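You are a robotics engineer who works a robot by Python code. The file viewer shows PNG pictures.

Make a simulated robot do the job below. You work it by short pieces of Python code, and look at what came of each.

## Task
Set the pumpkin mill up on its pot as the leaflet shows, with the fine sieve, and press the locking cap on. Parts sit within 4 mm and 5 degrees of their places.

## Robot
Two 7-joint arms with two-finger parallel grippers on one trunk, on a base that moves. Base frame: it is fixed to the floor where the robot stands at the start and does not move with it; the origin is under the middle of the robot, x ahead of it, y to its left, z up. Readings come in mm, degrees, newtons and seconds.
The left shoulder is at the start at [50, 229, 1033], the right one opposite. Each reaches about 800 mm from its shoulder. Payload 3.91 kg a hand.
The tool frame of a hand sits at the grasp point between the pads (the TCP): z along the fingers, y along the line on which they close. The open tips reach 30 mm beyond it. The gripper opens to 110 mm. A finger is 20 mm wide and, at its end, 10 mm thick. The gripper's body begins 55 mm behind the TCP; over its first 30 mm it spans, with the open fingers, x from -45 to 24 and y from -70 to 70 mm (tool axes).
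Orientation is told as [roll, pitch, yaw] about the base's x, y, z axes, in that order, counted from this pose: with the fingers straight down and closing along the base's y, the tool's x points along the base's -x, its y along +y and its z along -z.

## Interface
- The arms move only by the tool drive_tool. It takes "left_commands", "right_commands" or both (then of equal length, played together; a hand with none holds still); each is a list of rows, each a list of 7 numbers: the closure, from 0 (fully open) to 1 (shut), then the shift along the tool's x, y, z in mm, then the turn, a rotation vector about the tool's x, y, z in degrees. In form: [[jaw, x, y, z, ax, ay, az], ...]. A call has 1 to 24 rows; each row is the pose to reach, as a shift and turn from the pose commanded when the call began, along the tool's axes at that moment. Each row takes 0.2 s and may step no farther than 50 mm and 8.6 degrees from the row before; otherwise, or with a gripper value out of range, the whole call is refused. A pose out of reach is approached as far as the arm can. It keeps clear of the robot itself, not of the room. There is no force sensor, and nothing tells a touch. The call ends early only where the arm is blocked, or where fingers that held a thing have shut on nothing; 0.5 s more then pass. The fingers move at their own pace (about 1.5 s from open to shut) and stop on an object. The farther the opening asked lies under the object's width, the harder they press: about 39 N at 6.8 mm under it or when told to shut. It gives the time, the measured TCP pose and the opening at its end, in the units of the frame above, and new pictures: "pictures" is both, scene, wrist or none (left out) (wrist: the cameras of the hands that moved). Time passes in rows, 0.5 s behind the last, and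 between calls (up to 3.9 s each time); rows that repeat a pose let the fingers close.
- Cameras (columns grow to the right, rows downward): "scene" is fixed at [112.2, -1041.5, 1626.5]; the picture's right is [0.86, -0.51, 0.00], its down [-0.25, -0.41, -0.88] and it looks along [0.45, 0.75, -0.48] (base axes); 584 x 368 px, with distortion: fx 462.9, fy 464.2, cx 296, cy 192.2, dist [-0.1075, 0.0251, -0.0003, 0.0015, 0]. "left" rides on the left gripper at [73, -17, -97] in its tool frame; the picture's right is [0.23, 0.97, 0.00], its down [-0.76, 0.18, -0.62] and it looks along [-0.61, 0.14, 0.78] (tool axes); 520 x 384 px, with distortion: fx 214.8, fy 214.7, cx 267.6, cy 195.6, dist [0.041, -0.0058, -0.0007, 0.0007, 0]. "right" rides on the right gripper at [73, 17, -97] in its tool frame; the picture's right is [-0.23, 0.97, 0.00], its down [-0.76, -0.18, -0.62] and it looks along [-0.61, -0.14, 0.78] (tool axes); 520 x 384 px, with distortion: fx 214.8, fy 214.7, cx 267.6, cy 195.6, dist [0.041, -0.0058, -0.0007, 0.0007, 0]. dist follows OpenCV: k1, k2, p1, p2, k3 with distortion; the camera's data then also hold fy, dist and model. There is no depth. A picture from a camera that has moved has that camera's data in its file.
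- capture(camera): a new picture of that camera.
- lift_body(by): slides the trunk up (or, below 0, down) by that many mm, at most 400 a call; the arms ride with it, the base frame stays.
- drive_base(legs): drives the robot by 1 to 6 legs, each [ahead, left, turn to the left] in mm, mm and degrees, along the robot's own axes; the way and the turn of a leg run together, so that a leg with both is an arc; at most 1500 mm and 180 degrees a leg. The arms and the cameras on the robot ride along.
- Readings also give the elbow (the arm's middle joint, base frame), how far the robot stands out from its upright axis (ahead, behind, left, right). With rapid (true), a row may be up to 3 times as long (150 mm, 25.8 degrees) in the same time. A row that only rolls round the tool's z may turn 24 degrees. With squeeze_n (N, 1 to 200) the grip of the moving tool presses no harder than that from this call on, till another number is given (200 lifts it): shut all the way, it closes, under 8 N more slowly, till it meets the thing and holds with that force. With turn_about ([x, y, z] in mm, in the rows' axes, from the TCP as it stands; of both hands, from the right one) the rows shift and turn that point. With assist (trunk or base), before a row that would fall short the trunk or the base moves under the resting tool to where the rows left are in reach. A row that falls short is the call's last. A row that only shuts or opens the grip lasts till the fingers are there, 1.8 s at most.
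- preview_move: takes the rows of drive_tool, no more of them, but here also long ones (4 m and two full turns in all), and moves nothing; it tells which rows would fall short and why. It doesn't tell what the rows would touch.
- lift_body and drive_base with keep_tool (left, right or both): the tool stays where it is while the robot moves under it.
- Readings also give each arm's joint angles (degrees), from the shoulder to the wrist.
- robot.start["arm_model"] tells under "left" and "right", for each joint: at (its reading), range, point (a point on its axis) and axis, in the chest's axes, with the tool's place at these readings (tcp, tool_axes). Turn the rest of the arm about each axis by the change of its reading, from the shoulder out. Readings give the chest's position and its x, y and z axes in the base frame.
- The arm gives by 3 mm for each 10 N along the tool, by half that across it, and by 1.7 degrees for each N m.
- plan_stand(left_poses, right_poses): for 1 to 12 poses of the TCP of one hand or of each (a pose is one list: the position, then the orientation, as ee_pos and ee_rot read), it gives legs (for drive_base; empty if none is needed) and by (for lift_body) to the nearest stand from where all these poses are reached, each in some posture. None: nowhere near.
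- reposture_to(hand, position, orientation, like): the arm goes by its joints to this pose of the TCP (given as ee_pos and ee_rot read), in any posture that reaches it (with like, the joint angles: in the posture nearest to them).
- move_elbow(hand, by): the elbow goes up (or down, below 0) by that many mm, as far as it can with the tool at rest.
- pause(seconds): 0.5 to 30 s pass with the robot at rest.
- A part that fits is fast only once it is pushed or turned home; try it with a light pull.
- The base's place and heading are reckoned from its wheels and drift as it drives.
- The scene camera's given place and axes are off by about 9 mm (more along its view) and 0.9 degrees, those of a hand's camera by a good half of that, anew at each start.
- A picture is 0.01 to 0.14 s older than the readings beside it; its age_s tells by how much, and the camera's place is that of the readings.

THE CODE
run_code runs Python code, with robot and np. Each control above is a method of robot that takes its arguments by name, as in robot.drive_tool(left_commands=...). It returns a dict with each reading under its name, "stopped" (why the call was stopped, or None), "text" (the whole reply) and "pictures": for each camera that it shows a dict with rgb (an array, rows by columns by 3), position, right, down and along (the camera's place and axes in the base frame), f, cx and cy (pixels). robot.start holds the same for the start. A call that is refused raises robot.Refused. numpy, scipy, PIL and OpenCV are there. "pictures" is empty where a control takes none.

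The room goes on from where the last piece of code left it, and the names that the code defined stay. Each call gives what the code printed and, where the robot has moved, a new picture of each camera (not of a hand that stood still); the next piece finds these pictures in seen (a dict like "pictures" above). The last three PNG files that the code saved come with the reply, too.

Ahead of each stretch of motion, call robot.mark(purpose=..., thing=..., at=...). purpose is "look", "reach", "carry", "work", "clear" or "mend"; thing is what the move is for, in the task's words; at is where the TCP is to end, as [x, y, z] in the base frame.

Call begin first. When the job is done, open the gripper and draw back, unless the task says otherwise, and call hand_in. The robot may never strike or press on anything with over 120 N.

Request:
begin()

```text
The code runs in /workdir/runs/start0.
time_s: 0.0
left_ee_pos: [528.3, 163.6, 1124.3]
left_ee_rot: [-0.1, 0.1, 0.0]
left_width: 110.0
left_joint angles: [120.0, 20.5, -88.8, 55.3, -72.3, 115.2, -140.8]
left_elbow: [306.8, 318.9, 1182.1]
right_ee_pos: [323.2, -139.9, 1220.6]
right_ee_rot: [0.0, 0.0, 0.0]
right_width: 109.9
right_joint angles: [149.0, 31.1, -97.3, 85.9, -38.8, 115.2, -116.4]
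right_elbow: [192.4, -371.0, 1268.4]
trunk travel left (down, up): [-253.0, 250.0]
robot x, y, heading: [0.3, -1.0, 0.2]
stands out: [576.0, 295.0, 381.0, 438.0]
chest position: [0.1, 0.3, 1032.3]
chest axes: [[1.0, 0.0, 0.0], [0.0, 1.0, 0.0], [0.0, 0.0, 1.0]]
at 0 s; pictures: scene, right, left
```

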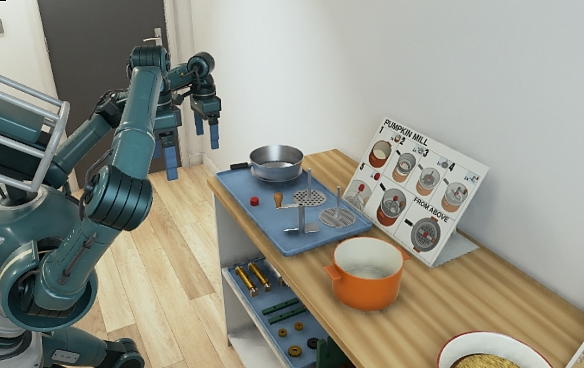

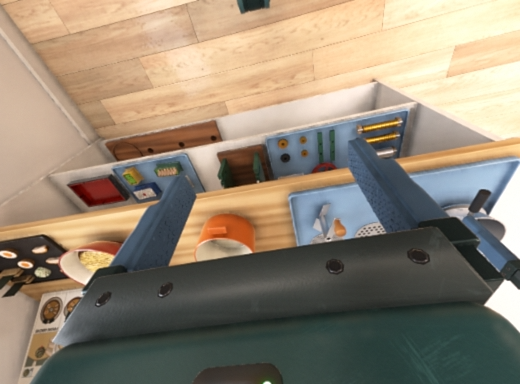

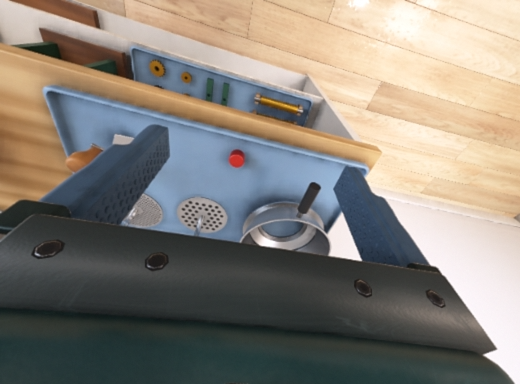

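```python
import cv2, json
from PIL import Image
S=robot.start
print(S.keys())
for k,v in S['pictures'].items():
    print(k,{a:(b if a!='rgb' else b.shape) for a,b in v.items()})
print(json.dumps(S['arm_model'],default=lambda o:o.tolist()))
def crop(p,box,s,name):
    im=p['rgb'] if isinstance(p,dict) else p
    x0,y0,x1,y1=box
    c=cv2.resize(np.ascontiguousarray(im[y0:y1,x0:x1]),None,fx=s,fy=s,interpolation=cv2.INTER_CUBIC)
    Image.fromarray(c).save(name)
sc=S['pictures']['scene']
crop(sc,(335,105,505,275),6,'a.png')
crop(sc,(205,135,385,265),6,'b.png')
```

```text
dict_keys(['stopped', 'text', 'time_s', 'left_ee_pos', 'left_ee_rot', 'left_width', 'left_joint angles', 'left_elbow', 'right_ee_pos', 'right_ee_rot', 'right_width', 'right_joint angles', 'right_elbow', 'trunk travel left (down, up)', 'robot x, y, heading', 'stands out', 'chest position', 'chest axes', 'pictures', 'arm_model'])
scene {'position': array([  112.2, -1041.5,  1626.5]), 'right': array([ 0.8584, -0.513 ,  0.    ]), 'down': array([-0.2463, -0.4121, -0.8772]), 'along': array([ 0.45  ,  0.753 , -0.4801]), 'f': 462.9, 'cx': 296.0, 'cy': 192.2, 'fy': 464.2, 'dist': array([-0.1075,  0.0251, -0.0003,  0.0015,  0.    ]), 'model': 'radial', 'age_s': 0.035, 'rgb': (368, 584, 3)}
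right {'position': array([ 249.5, -124.1, 1318.7]), 'right': array([0.2267, 0.974 , 0.0012]), 'down': array([ 0.7609, -0.1779,  0.624 ]), 'along': array([ 0.608 , -0.1405, -0.7814]), 'f': 214.8, 'cx': 267.6, 'cy': 195.6, 'fy': 214.7, 'dist': array([ 0.041 , -0.0058, -0.0007,  0.0007,  0.    ]), 'model': 'radial', 'age_s': 0.031, 'rgb': (384, 520, 3)}
left {'position': array([ 455.6,  145.7, 1221.8]), 'right': array([-2.268e-01,  9.739e-01,  6.000e-04]), 'down': array([0.762 , 0.177 , 0.6229]), 'along': array([ 0.6066,  0.1418, -0.7823]), 'f': 214.8, 'cx': 267.6, 'cy': 195.6, 'fy': 214.7, 'dist': array([ 0.041 , -0.0058, -0.0007,  0.0007,  0.    ]), 'model': 'radial', 'age_s': 0.028, 'rgb': (384, 520, 3)}
{"left": {"at": [119.96, 20.46, -88.76, 55.3, -72.34, 115.16, -140.84], "range": [[-66.0, 170.0], [-23.0, 147.0], [-147.0, 147.0], [2.0, 144.0], [-164.0, 164.0], [-115.0, 115.0], [-172.0, 172.0]], "point": [[50.0, 164.6, 0.0], [50.0, 229.0, 0.0], [125.5, 261.5, 43.5], [307.5, 318.6, 148.9], [384.9, 280.2, 195.2], [528.1, 163.7, 282.0], [528.1, 163.7, 227.0]], "axis": [[0.0, -1.0, 0.0], [-0.4994, 0.0, 0.8663], [-0.8117, -0.3495, -0.4679], [0.5059, -0.0203, -0.8624], [-0.7021, 0.5711, -0.4253], [0.631, 0.7758, 0.0001], [-0.0001, 0.0, 1.0]], "slides": [false, false, false, false, false, false, false], "tcp": [528.2, 163.7, 92.0], "tool_axes": [[-1.0, -0.0006, -0.0001], [-0.0006, 1.0, 0.0], [0.0001, 0.0, -1.0]]}, "right": {"at": [149.0, 31.08, -97.26, 85.92, -38.76, 115.16, -116.4], "range": [[-66.0, 170.0], [-23.0, 147.0], [-147.0, 147.0], [2.0, 144.0], [-164.0, 164.0], [-115.0, 115.0], [-172.0, 172.0]], "point": [[50.0, -164.6, 0.0], [50.0, -229.0, 0.0], [91.0, -277.0, 68.3], [194.2, -372.0, 235.1], [241.1, -305.7, 290.0], [323.2, -140.3, 376.7], [323.2, -140.3, 321.7]], "axis":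 [[0.0, -1.0, 0.0], [0.8572, 0.0, -0.515], [0.4411, -0.5162, 0.7341], [-0.8167, 0.1082, 0.5668], [0.4025, 0.8107, 0.4252], [-0.8957, 0.4446, 0.0002], [-0.0002, 0.0001, -1.0]], "slides": [false, false, false, false, false, false, false], "tcp": [323.2, -140.3, 186.7], "tool_axes": [[-1.0, -0.0001, 0.0002], [-0.0001, 1.0, 0.0001], [-0.0002, 0.0001, -1.0]]}}
at 0 s; pictures: a.png, b.png
```

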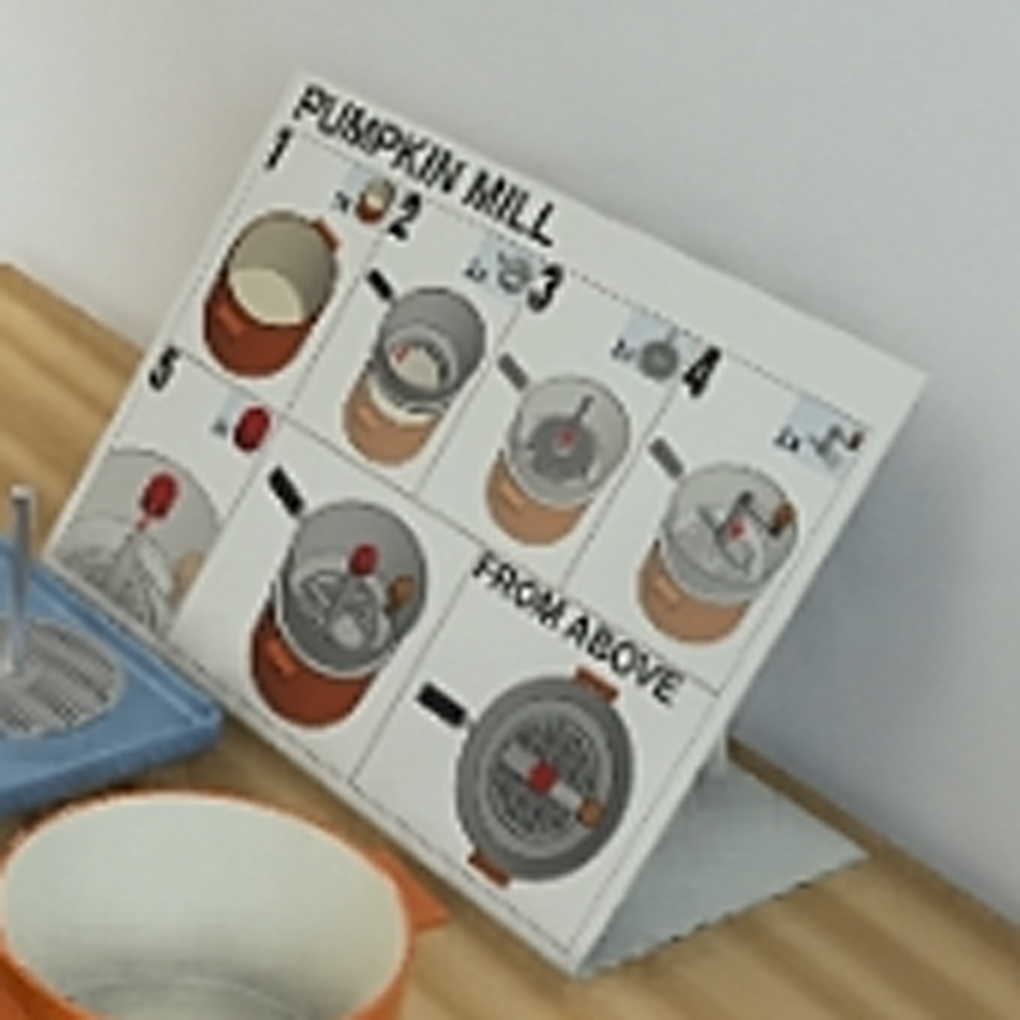

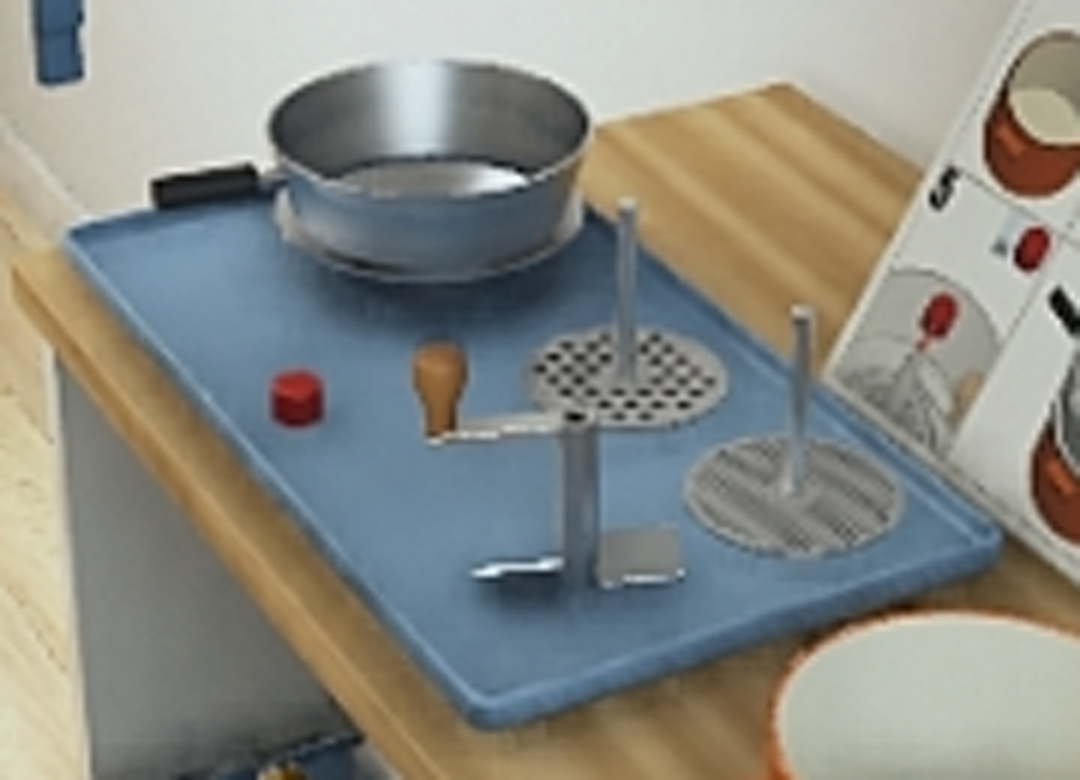

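```python
def cap(cam,n=6):
    ps=[robot.capture(camera=cam)['pictures'][cam] for i in range(n)]
    p=dict(ps[-1]); p['rgbf']=np.mean([q['rgb'].astype(np.float32) for q in ps],0); p['rgb']=p['rgbf'].round().astype(np.uint8)
    return p
sc0=cap('scene',10); L0=cap('left'); R0=cap('right')
src=np.float32([[335+300/6,105+68/6],[335+930/6,105+375/6],[335+575/6,105+975/6],[335+33/6,105+562/6]])-0.42
dst=np.float32([[0,0],[1400,0],[1400,1000],[0,1000]])
H=cv2.getPerspectiveTransform(src,dst)
Image.fromarray(cv2.warpPerspective(sc0['rgb'],H,(1400,1000),flags=cv2.INTER_LANCZOS4)).save('a.png')
crop(L0,(30,70,400,270),4,'b.png')
crop(R0,(170,150,520,280),4,'c.png')
print(robot.capture(camera='scene')['text'])
```

```text
taken
at 0 s; pictures: a.png, b.png, c.png
```

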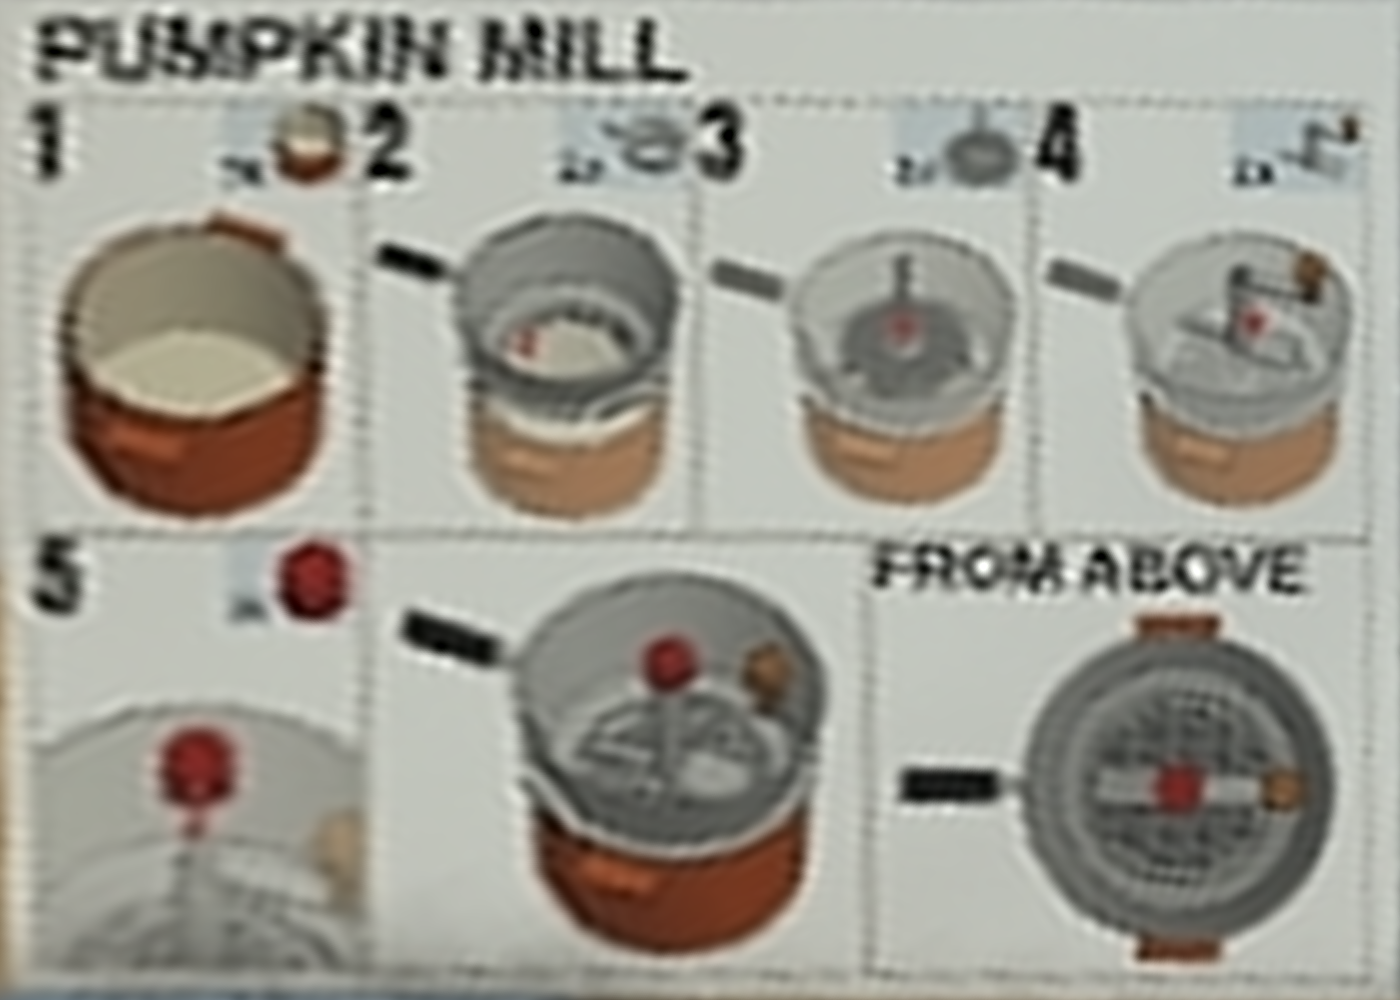

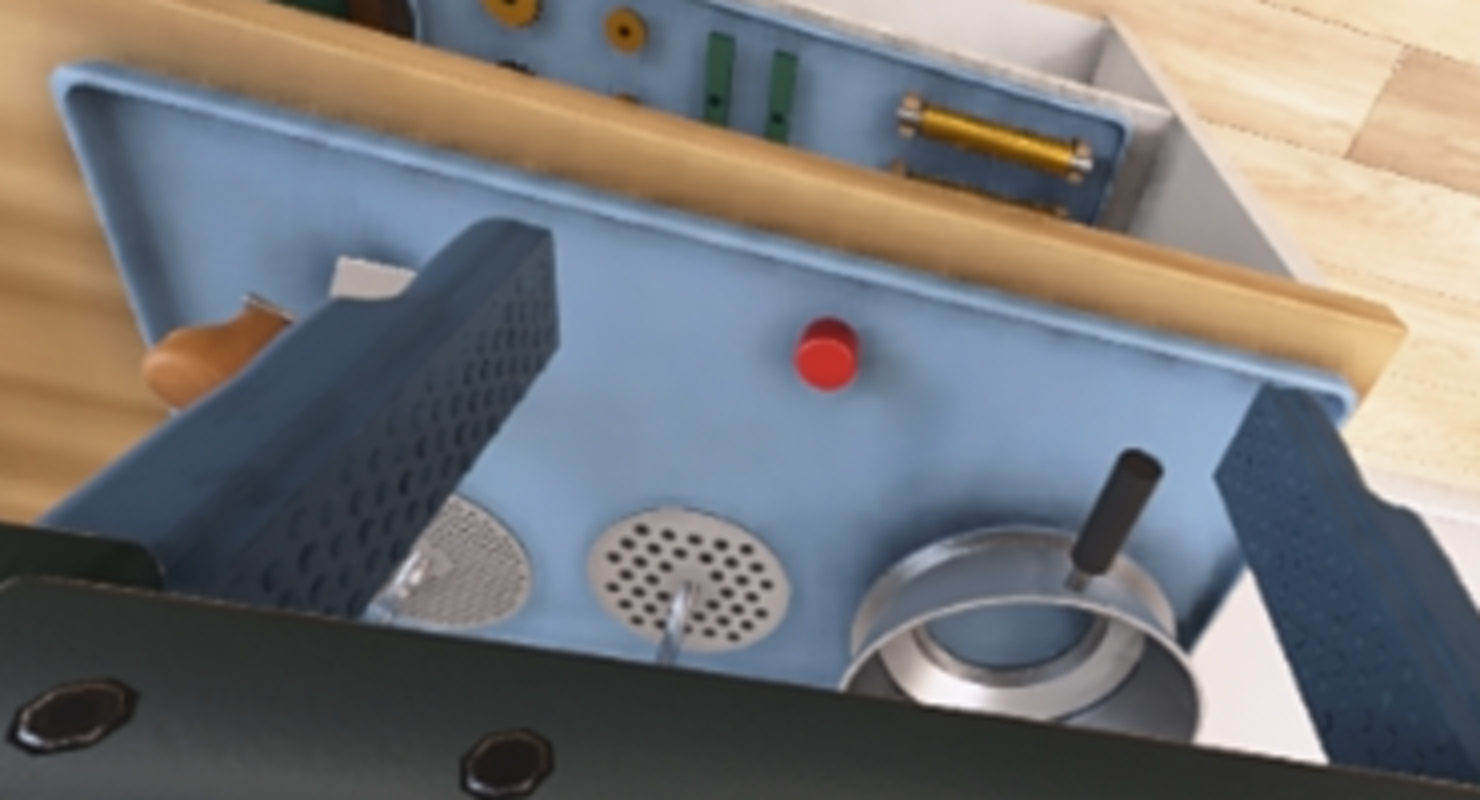

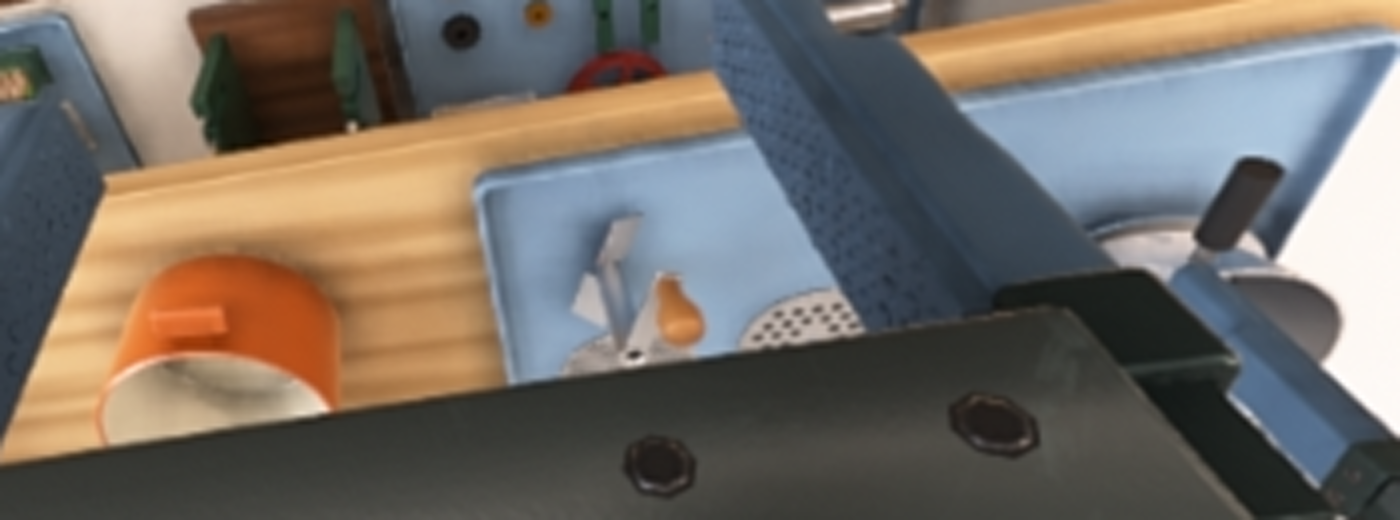

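```python
from scipy.spatial.transform import Rotation as Rot
from scipy.optimize import least_squares
np.set_printoptions(precision=2,suppress=True,linewidth=160)
def K(p): return np.array([[p['f'],0,p['cx']],[0,p['fy'],p['cy']],[0,0,1.]])
def RC(p,cor=None):
    R=np.array([p['right'],p['down'],p['along']],float).T
    u,s,vt=np.linalg.svd(R); R=u@vt
    C=np.array(p['position'],float)
    if cor is None: cor=COR.get(p.get('cam'),np.zeros(6))
    return R@Rot.from_rotvec(np.radians(cor[3:])).as_matrix(), C+R@cor[:3]
COR={}
def proj(p,X,cor=None):
    R,C=RC(p,cor); X=np.asarray(X,float); Y=(X-C)@R
    x=Y[...,0]/Y[...,2]; y=Y[...,1]/Y[...,2]; k1,k2,p1,p2,k3=p['dist']; r2=x*x+y*y
    d=1+k1*r2+k2*r2**2+k3*r2**3
    xd=x*d+2*p1*x*y+p2*(r2+2*x*x); yd=y*d+p1*(r2+2*y*y)+2*p2*x*y
    return np.stack([p['f']*xd+p['cx'],p['fy']*yd+p['cy']],-1)
def ray(p,uv,cor=None):
    R,C=RC(p,cor)
    n=cv2.undistortPointsIter(np.array(uv,float).reshape(-1,1,2),K(p),np.array(p['dist'],float),None,None,(3,50,1e-9)).reshape(-1,2)
    d=np.c_[n,np.ones(len(n))]@R.T; d/=np.linalg.norm(d,axis=1)[:,None]
    return C,(d[0] if np.ndim(uv)==1 else d)
def onz(p,uv,z,cor=None):
    C,d=ray(p,uv,cor); return C+d*((z-C[2])/d[...,2])[...,None]
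def tri(obs):
    A=np.zeros((3,3)); b=np.zeros(3)
    for p,uv in obs:
        C,d=ray(p,uv); M=np.eye(3)-np.outer(d,d); A+=M; b+=M@C
    X=np.linalg.solve(A,b)
    r=least_squares(lambda X:np.concatenate([proj(p,X)-uv for p,uv in obs]),X)
    return r.x,r.fun
sc0['cam']='scene';L0['cam']='left';R0['cam']='right'
def px(box,s,u,v): return np.array([box[0]+(u+.5)/s-.5,box[1]+(v+.5)/s-.5])
sb=lambda u,v:px((205,135),6,u,v); lb=lambda u,v:px((30,70),4,u,v); rb=lambda u,v:px((170,150),4,u,v)
pts={'captop':[(sc0,sb(297,383)),(L0,lb(826,364))],
'trayNR':[(sc0,sb(482,708)),(L0,lb(62,74)),(R0,rb(480,182))],
'trayNL':[(sc0,sb(66,236)),(L0,lb(1350,392)),(R0,rb(1396,34))],
'handle_end':[(sc0,sb(156,193)),(L0,lb(1141,463)),(R0,rb(1263,167))],
'knobtop':[(sc0,sb(441,365)),(L0,lb(182,368)),(R0,rb(682,322))],
'coarse':[(sc0,sb(626,378)),(L0,lb(689,579))],
'tubetop':[(sc0,sb(577,417)),(R0,rb(634,355))],
'tablecorner':[(sc0,sb(10,262)),(L0,lb(1408,328))],
}
for k,o in pts.items(): print(k,*tri(o))
crop(sc0,(315,225,425,320),10,'a.png')
crop(sc0,(220,135,320,195),12,'b.png')
crop(sc0,(260,160,365,245),12,'c.png')
```

```text
captop [650.25 134.45 893.71] [-2.26  1.83 -0.42  1.51]
trayNR [ 606.1  -146.76  876.45] [-1.79  1.41 -0.33  1.    0.1   0.24]
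trayNL [616.36 365.47 881.87] [-0.62  3.99 -2.02  0.29  2.64  0.81]
handle_end [632.29 260.68 949.53] [-0.99  4.13 -1.37  0.87  1.99  0.48]
knobtop [638.36 -48.1  991.41] [-2.87  3.31 -0.28  1.58  0.08  0.5 ]
coarse [822.53  77.8  869.73] [-2.13  3.02 -0.29  2.5 ]
tubetop [705.81 -70.   959.23] [-0.82  1.76  0.52  1.59]
tablecorner [581.54 375.89 882.85] [-1.54  0.56 -0.32  0.66]
at 0 s; pictures: a.png, b.png, c.png
```

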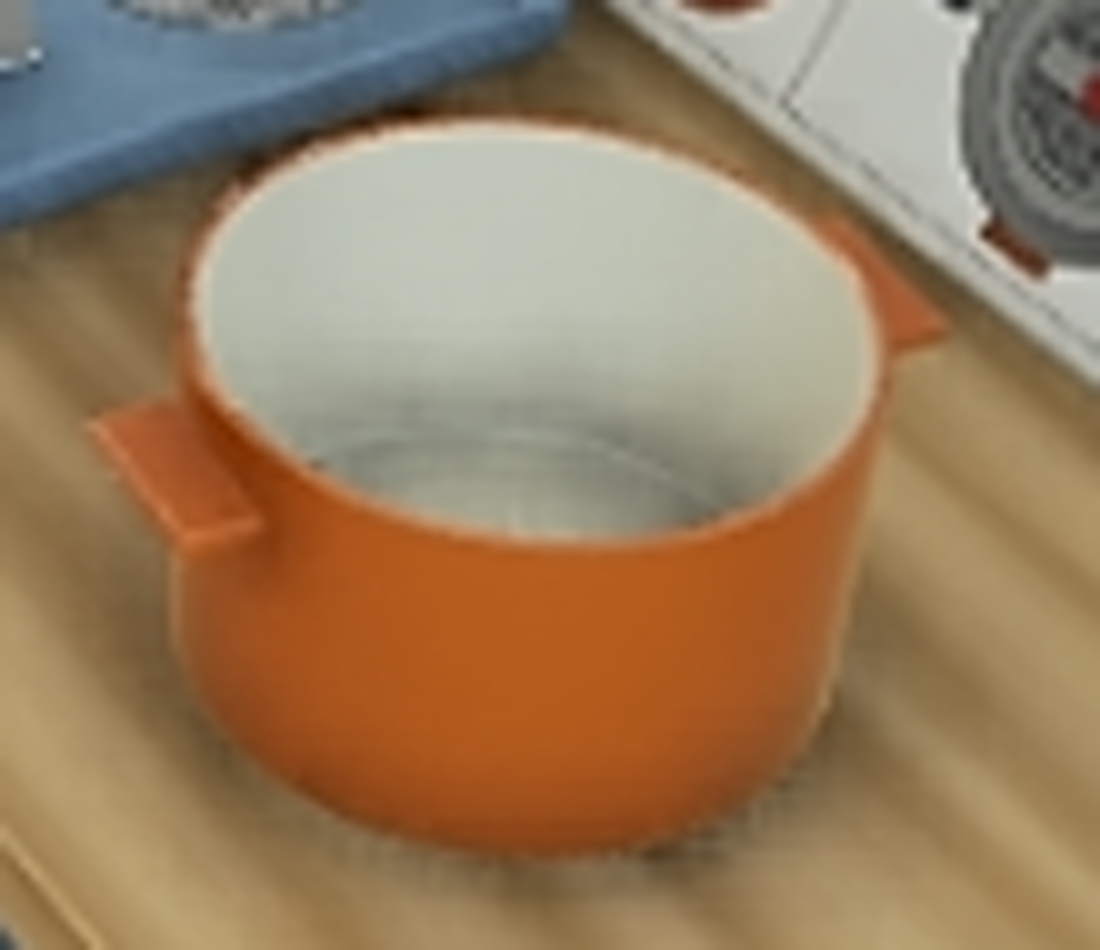

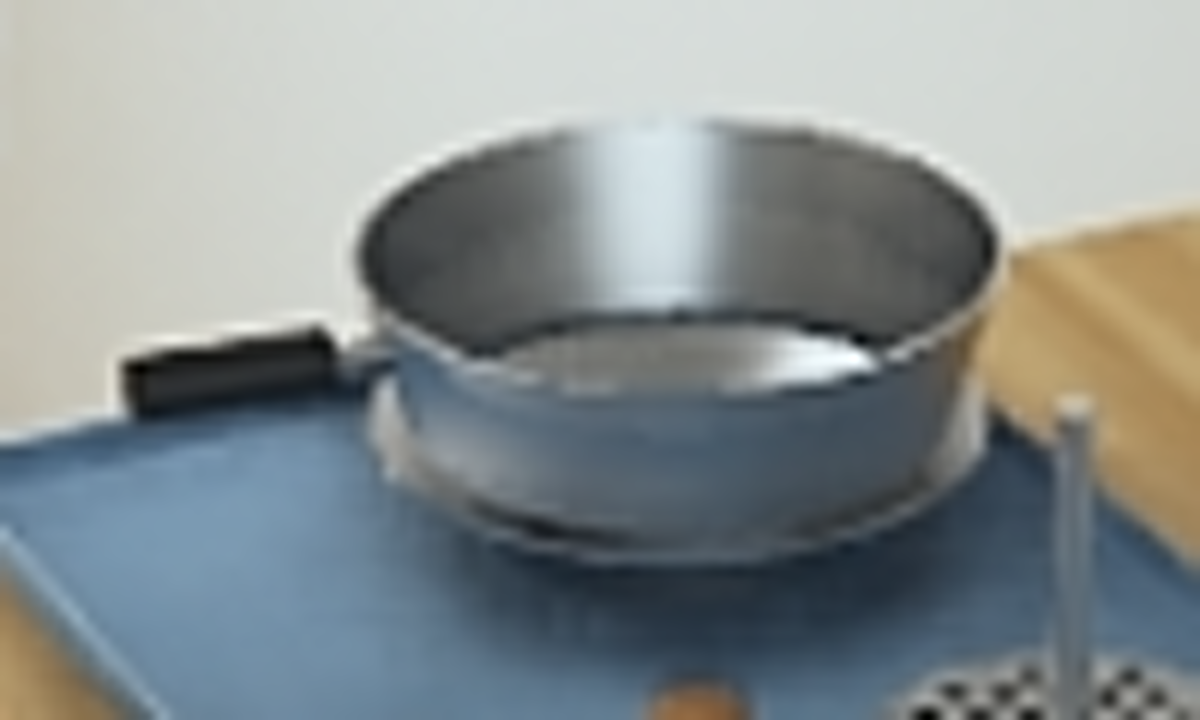

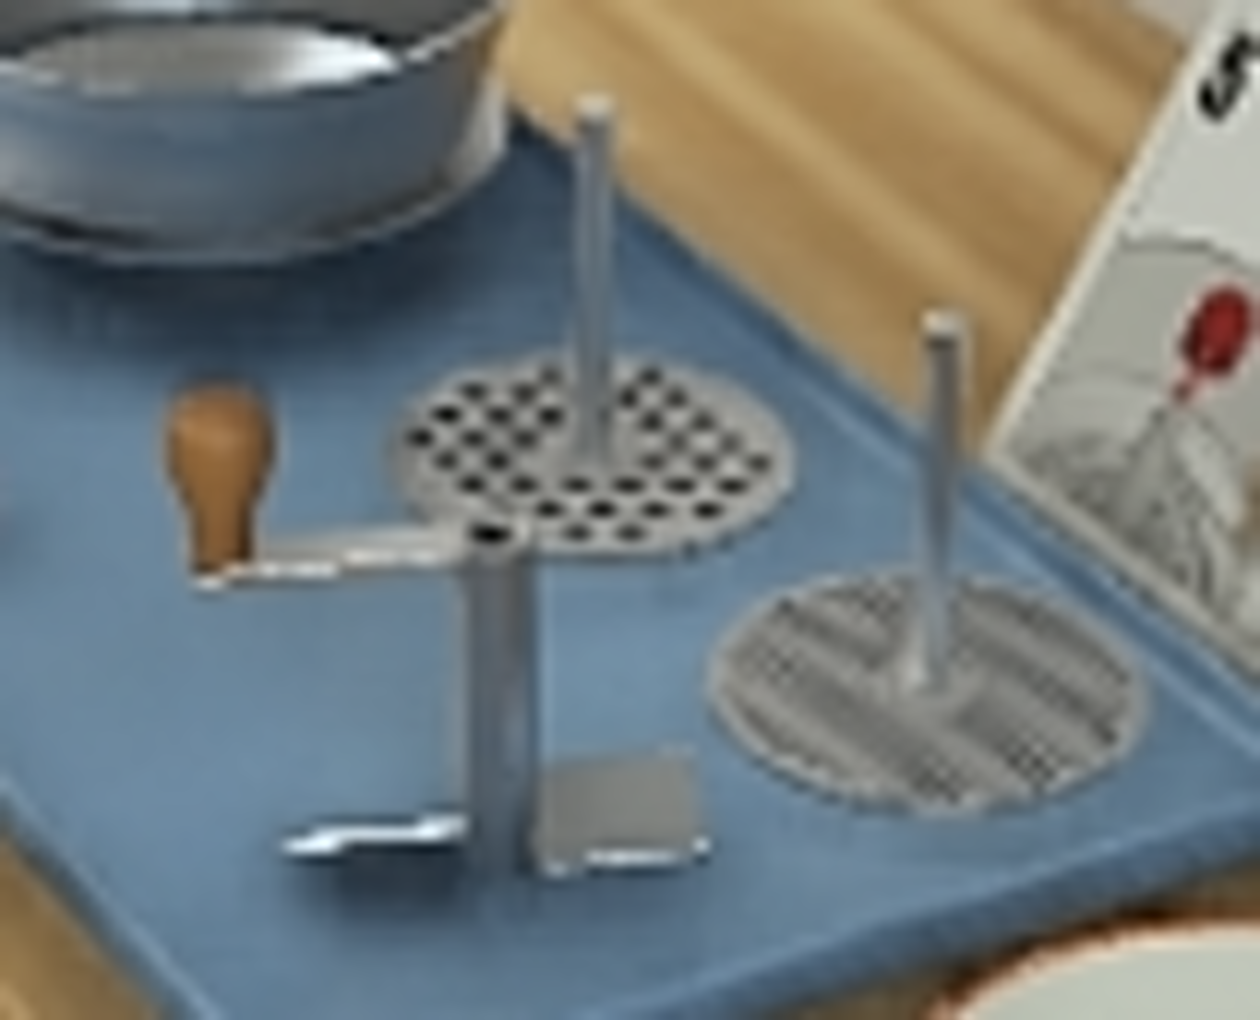

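```python
RD=np.diag([-1.,1,-1])
def Rtool(rpy): return Rot.from_euler('xyz',rpy,degrees=True).as_matrix()@RD
def rpy_of(R): return Rot.from_matrix(R@RD).as_euler('xyz',degrees=True)
def pose(s,h): return np.array(s[h+'_ee_pos'],float),Rtool(s[h+'_ee_rot'])
def show(p,box,s,name,pts3=(),lines3=(),pts2=(),gamma=1,grid=0):
    x0,y0,x1,y1=box
    im=p.get('rgbf',p['rgb']).astype(np.float32)
    c=cv2.resize(np.ascontiguousarray(im[y0:y1,x0:x1]),None,fx=s,fy=s,interpolation=cv2.INTER_CUBIC)
    c=(255*(np.clip(c,0,255)/255)**gamma).astype(np.uint8)
    f=lambda uv:((np.asarray(uv)-[x0,y0]+.5)*s-.5)
    for X in pts3:
        u=f(proj(p,X)); cv2.circle(c,tuple(int(round(a)) for a in u),3,(255,0,0),-1)
    for uv in pts2:
        u=f(uv); cv2.circle(c,tuple(int(round(a)) for a in u),2,(255,0,255),-1)
    for l in lines3:
        u=f(proj(p,np.array(l))); cv2.polylines(c,[(u*16).round().astype(np.int32)],False,(0,255,0),1,cv2.LINE_AA,4)
    if name: Image.fromarray(c).save(name)
    return c
def fing(s,h,w=None):
    P,R=pose(s,h); w=s[h+'_width'] if w is None else w; out=[]
    for sg in(-1,1):
        a=sg*w/2;b=sg*(w/2+10)
        out.append(np.array([[10,a,-20],[10,a,30],[-10,a,30],[-10,a,-20]])@R.T+P)
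        out.append(np.array([[10,a,30],[10,b,30],[-10,b,30],[-10,a,30]])@R.T+P)
    return out
show(sc0,(140,80,240,195),9,'a.png',lines3=fing(S,'left')+fing(S,'right'))
show(L0,(0,100,520,384),3,'b.png',lines3=fing(S,'left'),gamma=.7)
show(R0,(0,100,520,384),3,'c.png',lines3=fing(S,'right'),gamma=.7)
for h,p in(('left',L0),('right',R0)):
    P,R=pose(S,h); Rc,C=RC(p); print(R.T@(C-P)); print(np.array2string((R.T@Rc).T,precision=4))
```

```text
[ 72.87 -18.07 -97.34]
[[ 0.2268  0.9739 -0.0019]
 [-0.7609  0.1759 -0.6246]
 [-0.6079  0.1431  0.781 ]]
[ 73.7  15.8 -98.1]
[[-0.2267  0.974  -0.0012]
 [-0.7609 -0.1779 -0.624 ]
 [-0.608  -0.1405  0.7814]]
at 0 s; pictures: a.png, b.png, c.png
```

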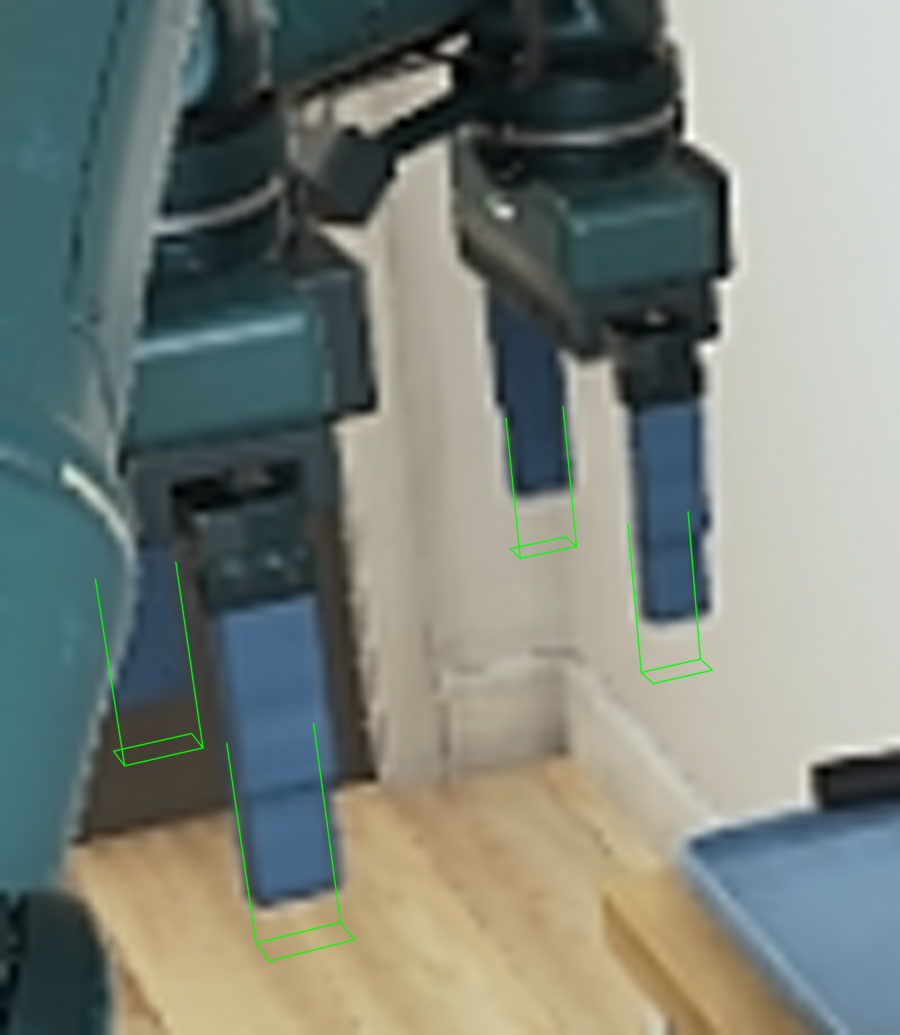

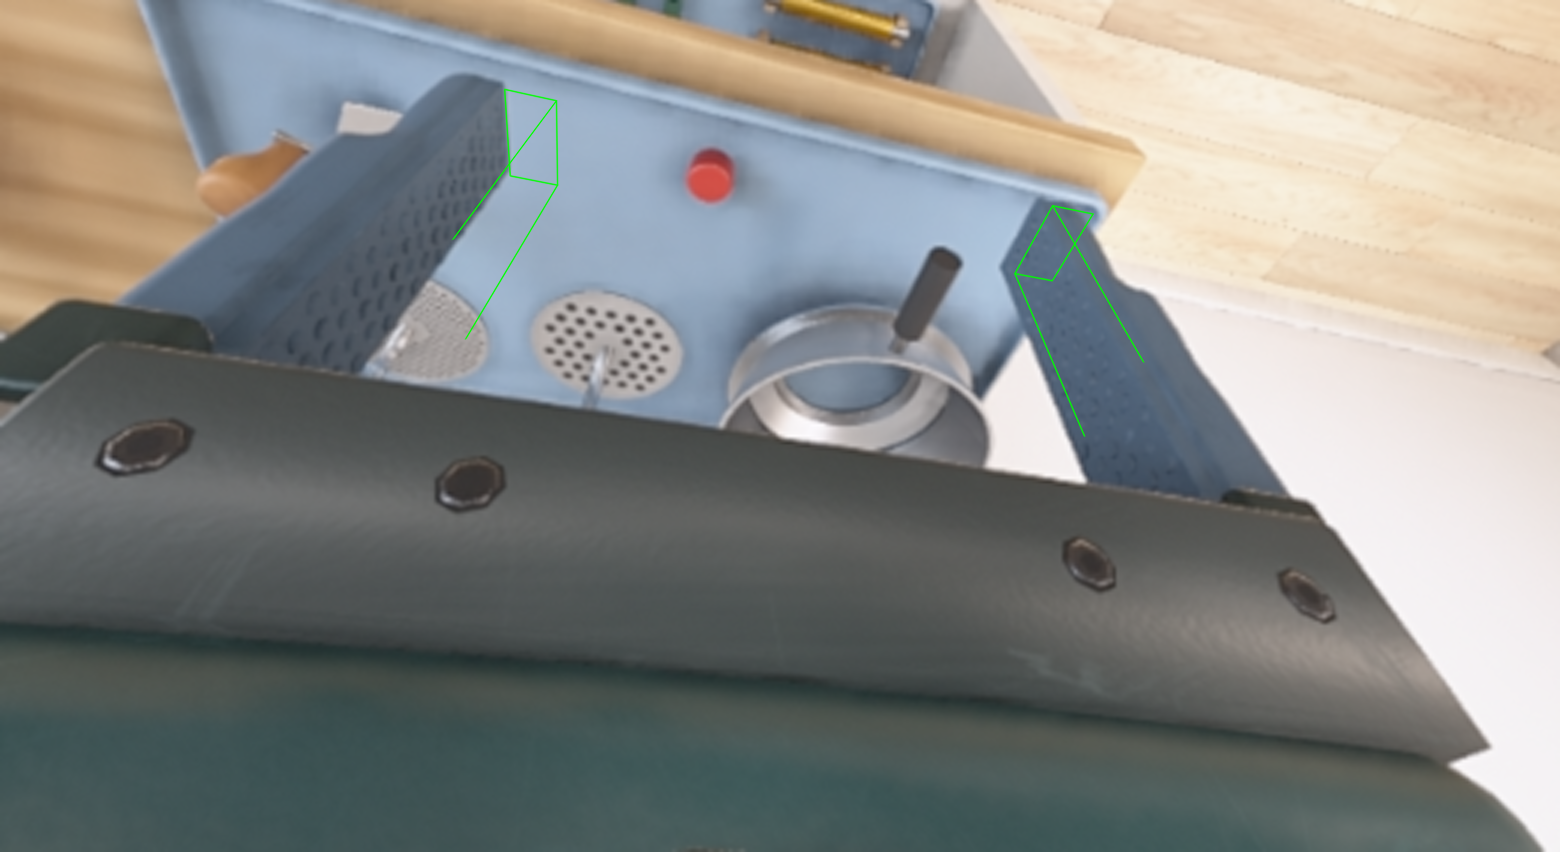

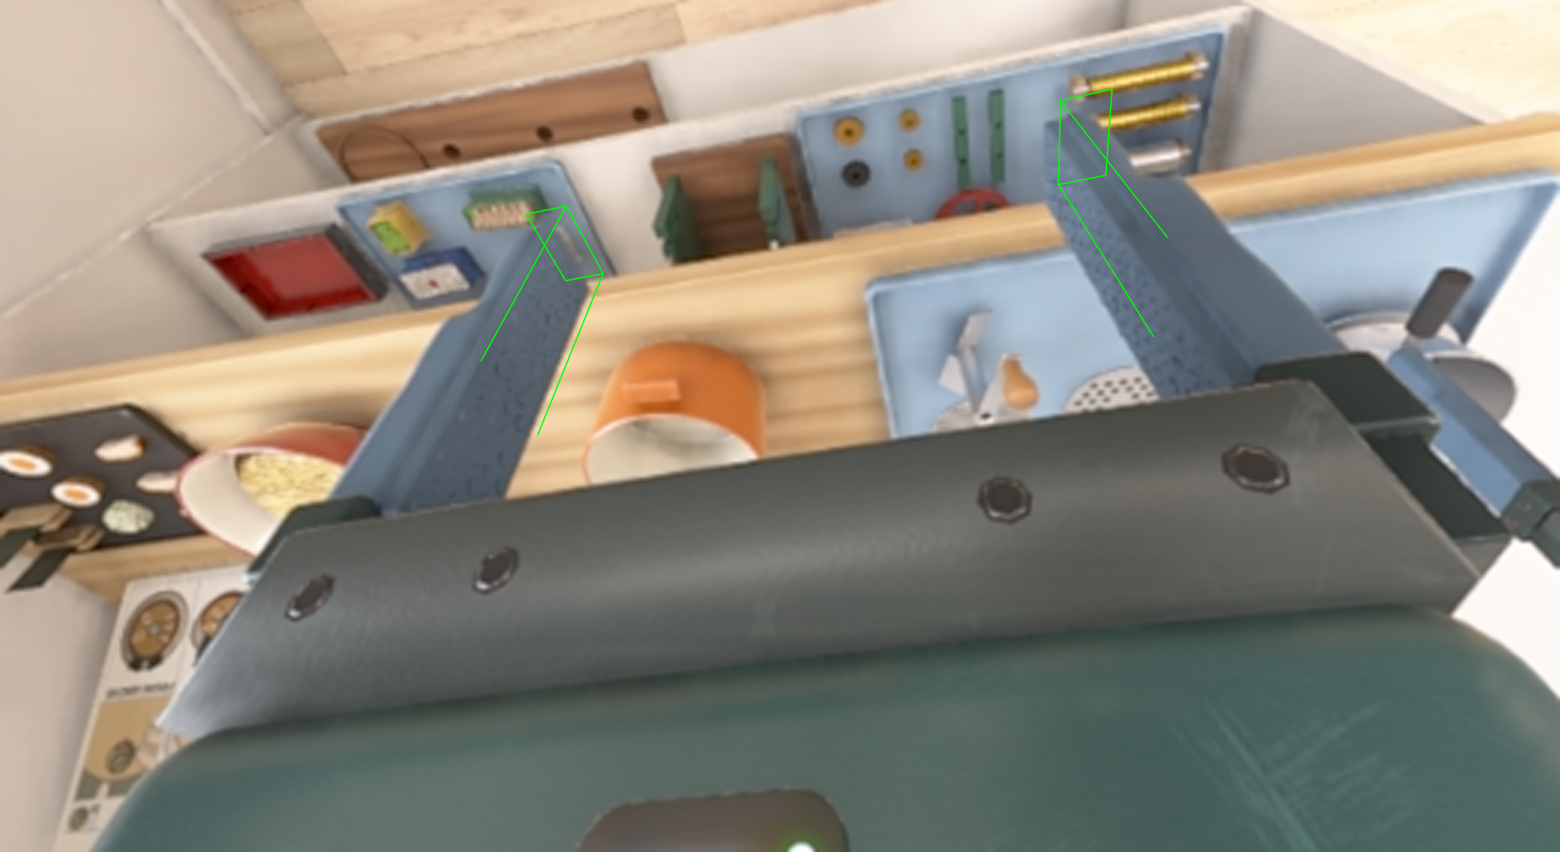

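```python
def mosaic(items,name,cols=2):
    ims=items
    h=max(i.shape[0] for i in ims); w=max(i.shape[1] for i in ims)
    rows=(len(ims)+cols-1)//cols
    M=np.zeros((rows*h,cols*w,3),np.uint8)
    for k,i in enumerate(ims): M[k//cols*h:k//cols*h+i.shape[0],k%cols*w:k%cols*w+i.shape[1]]=i
    Image.fromarray(M).save(name)
mosaic([show(L0,(120,115,190,175),10,None,gamma=.7),show(L0,(325,155,395,215),10,None,gamma=.7),show(R0,(140,165,210,225),10,None,gamma=.7),show(R0,(340,125,410,185),10,None,gamma=.7)],'a.png')
show(L0,(0,0,520,200),3,'b.png')
show(sc0,(190,225,400,368),7,'c.png',gamma=.7)
```

```text
at 0 s; pictures: a.png, b.png, c.png
```

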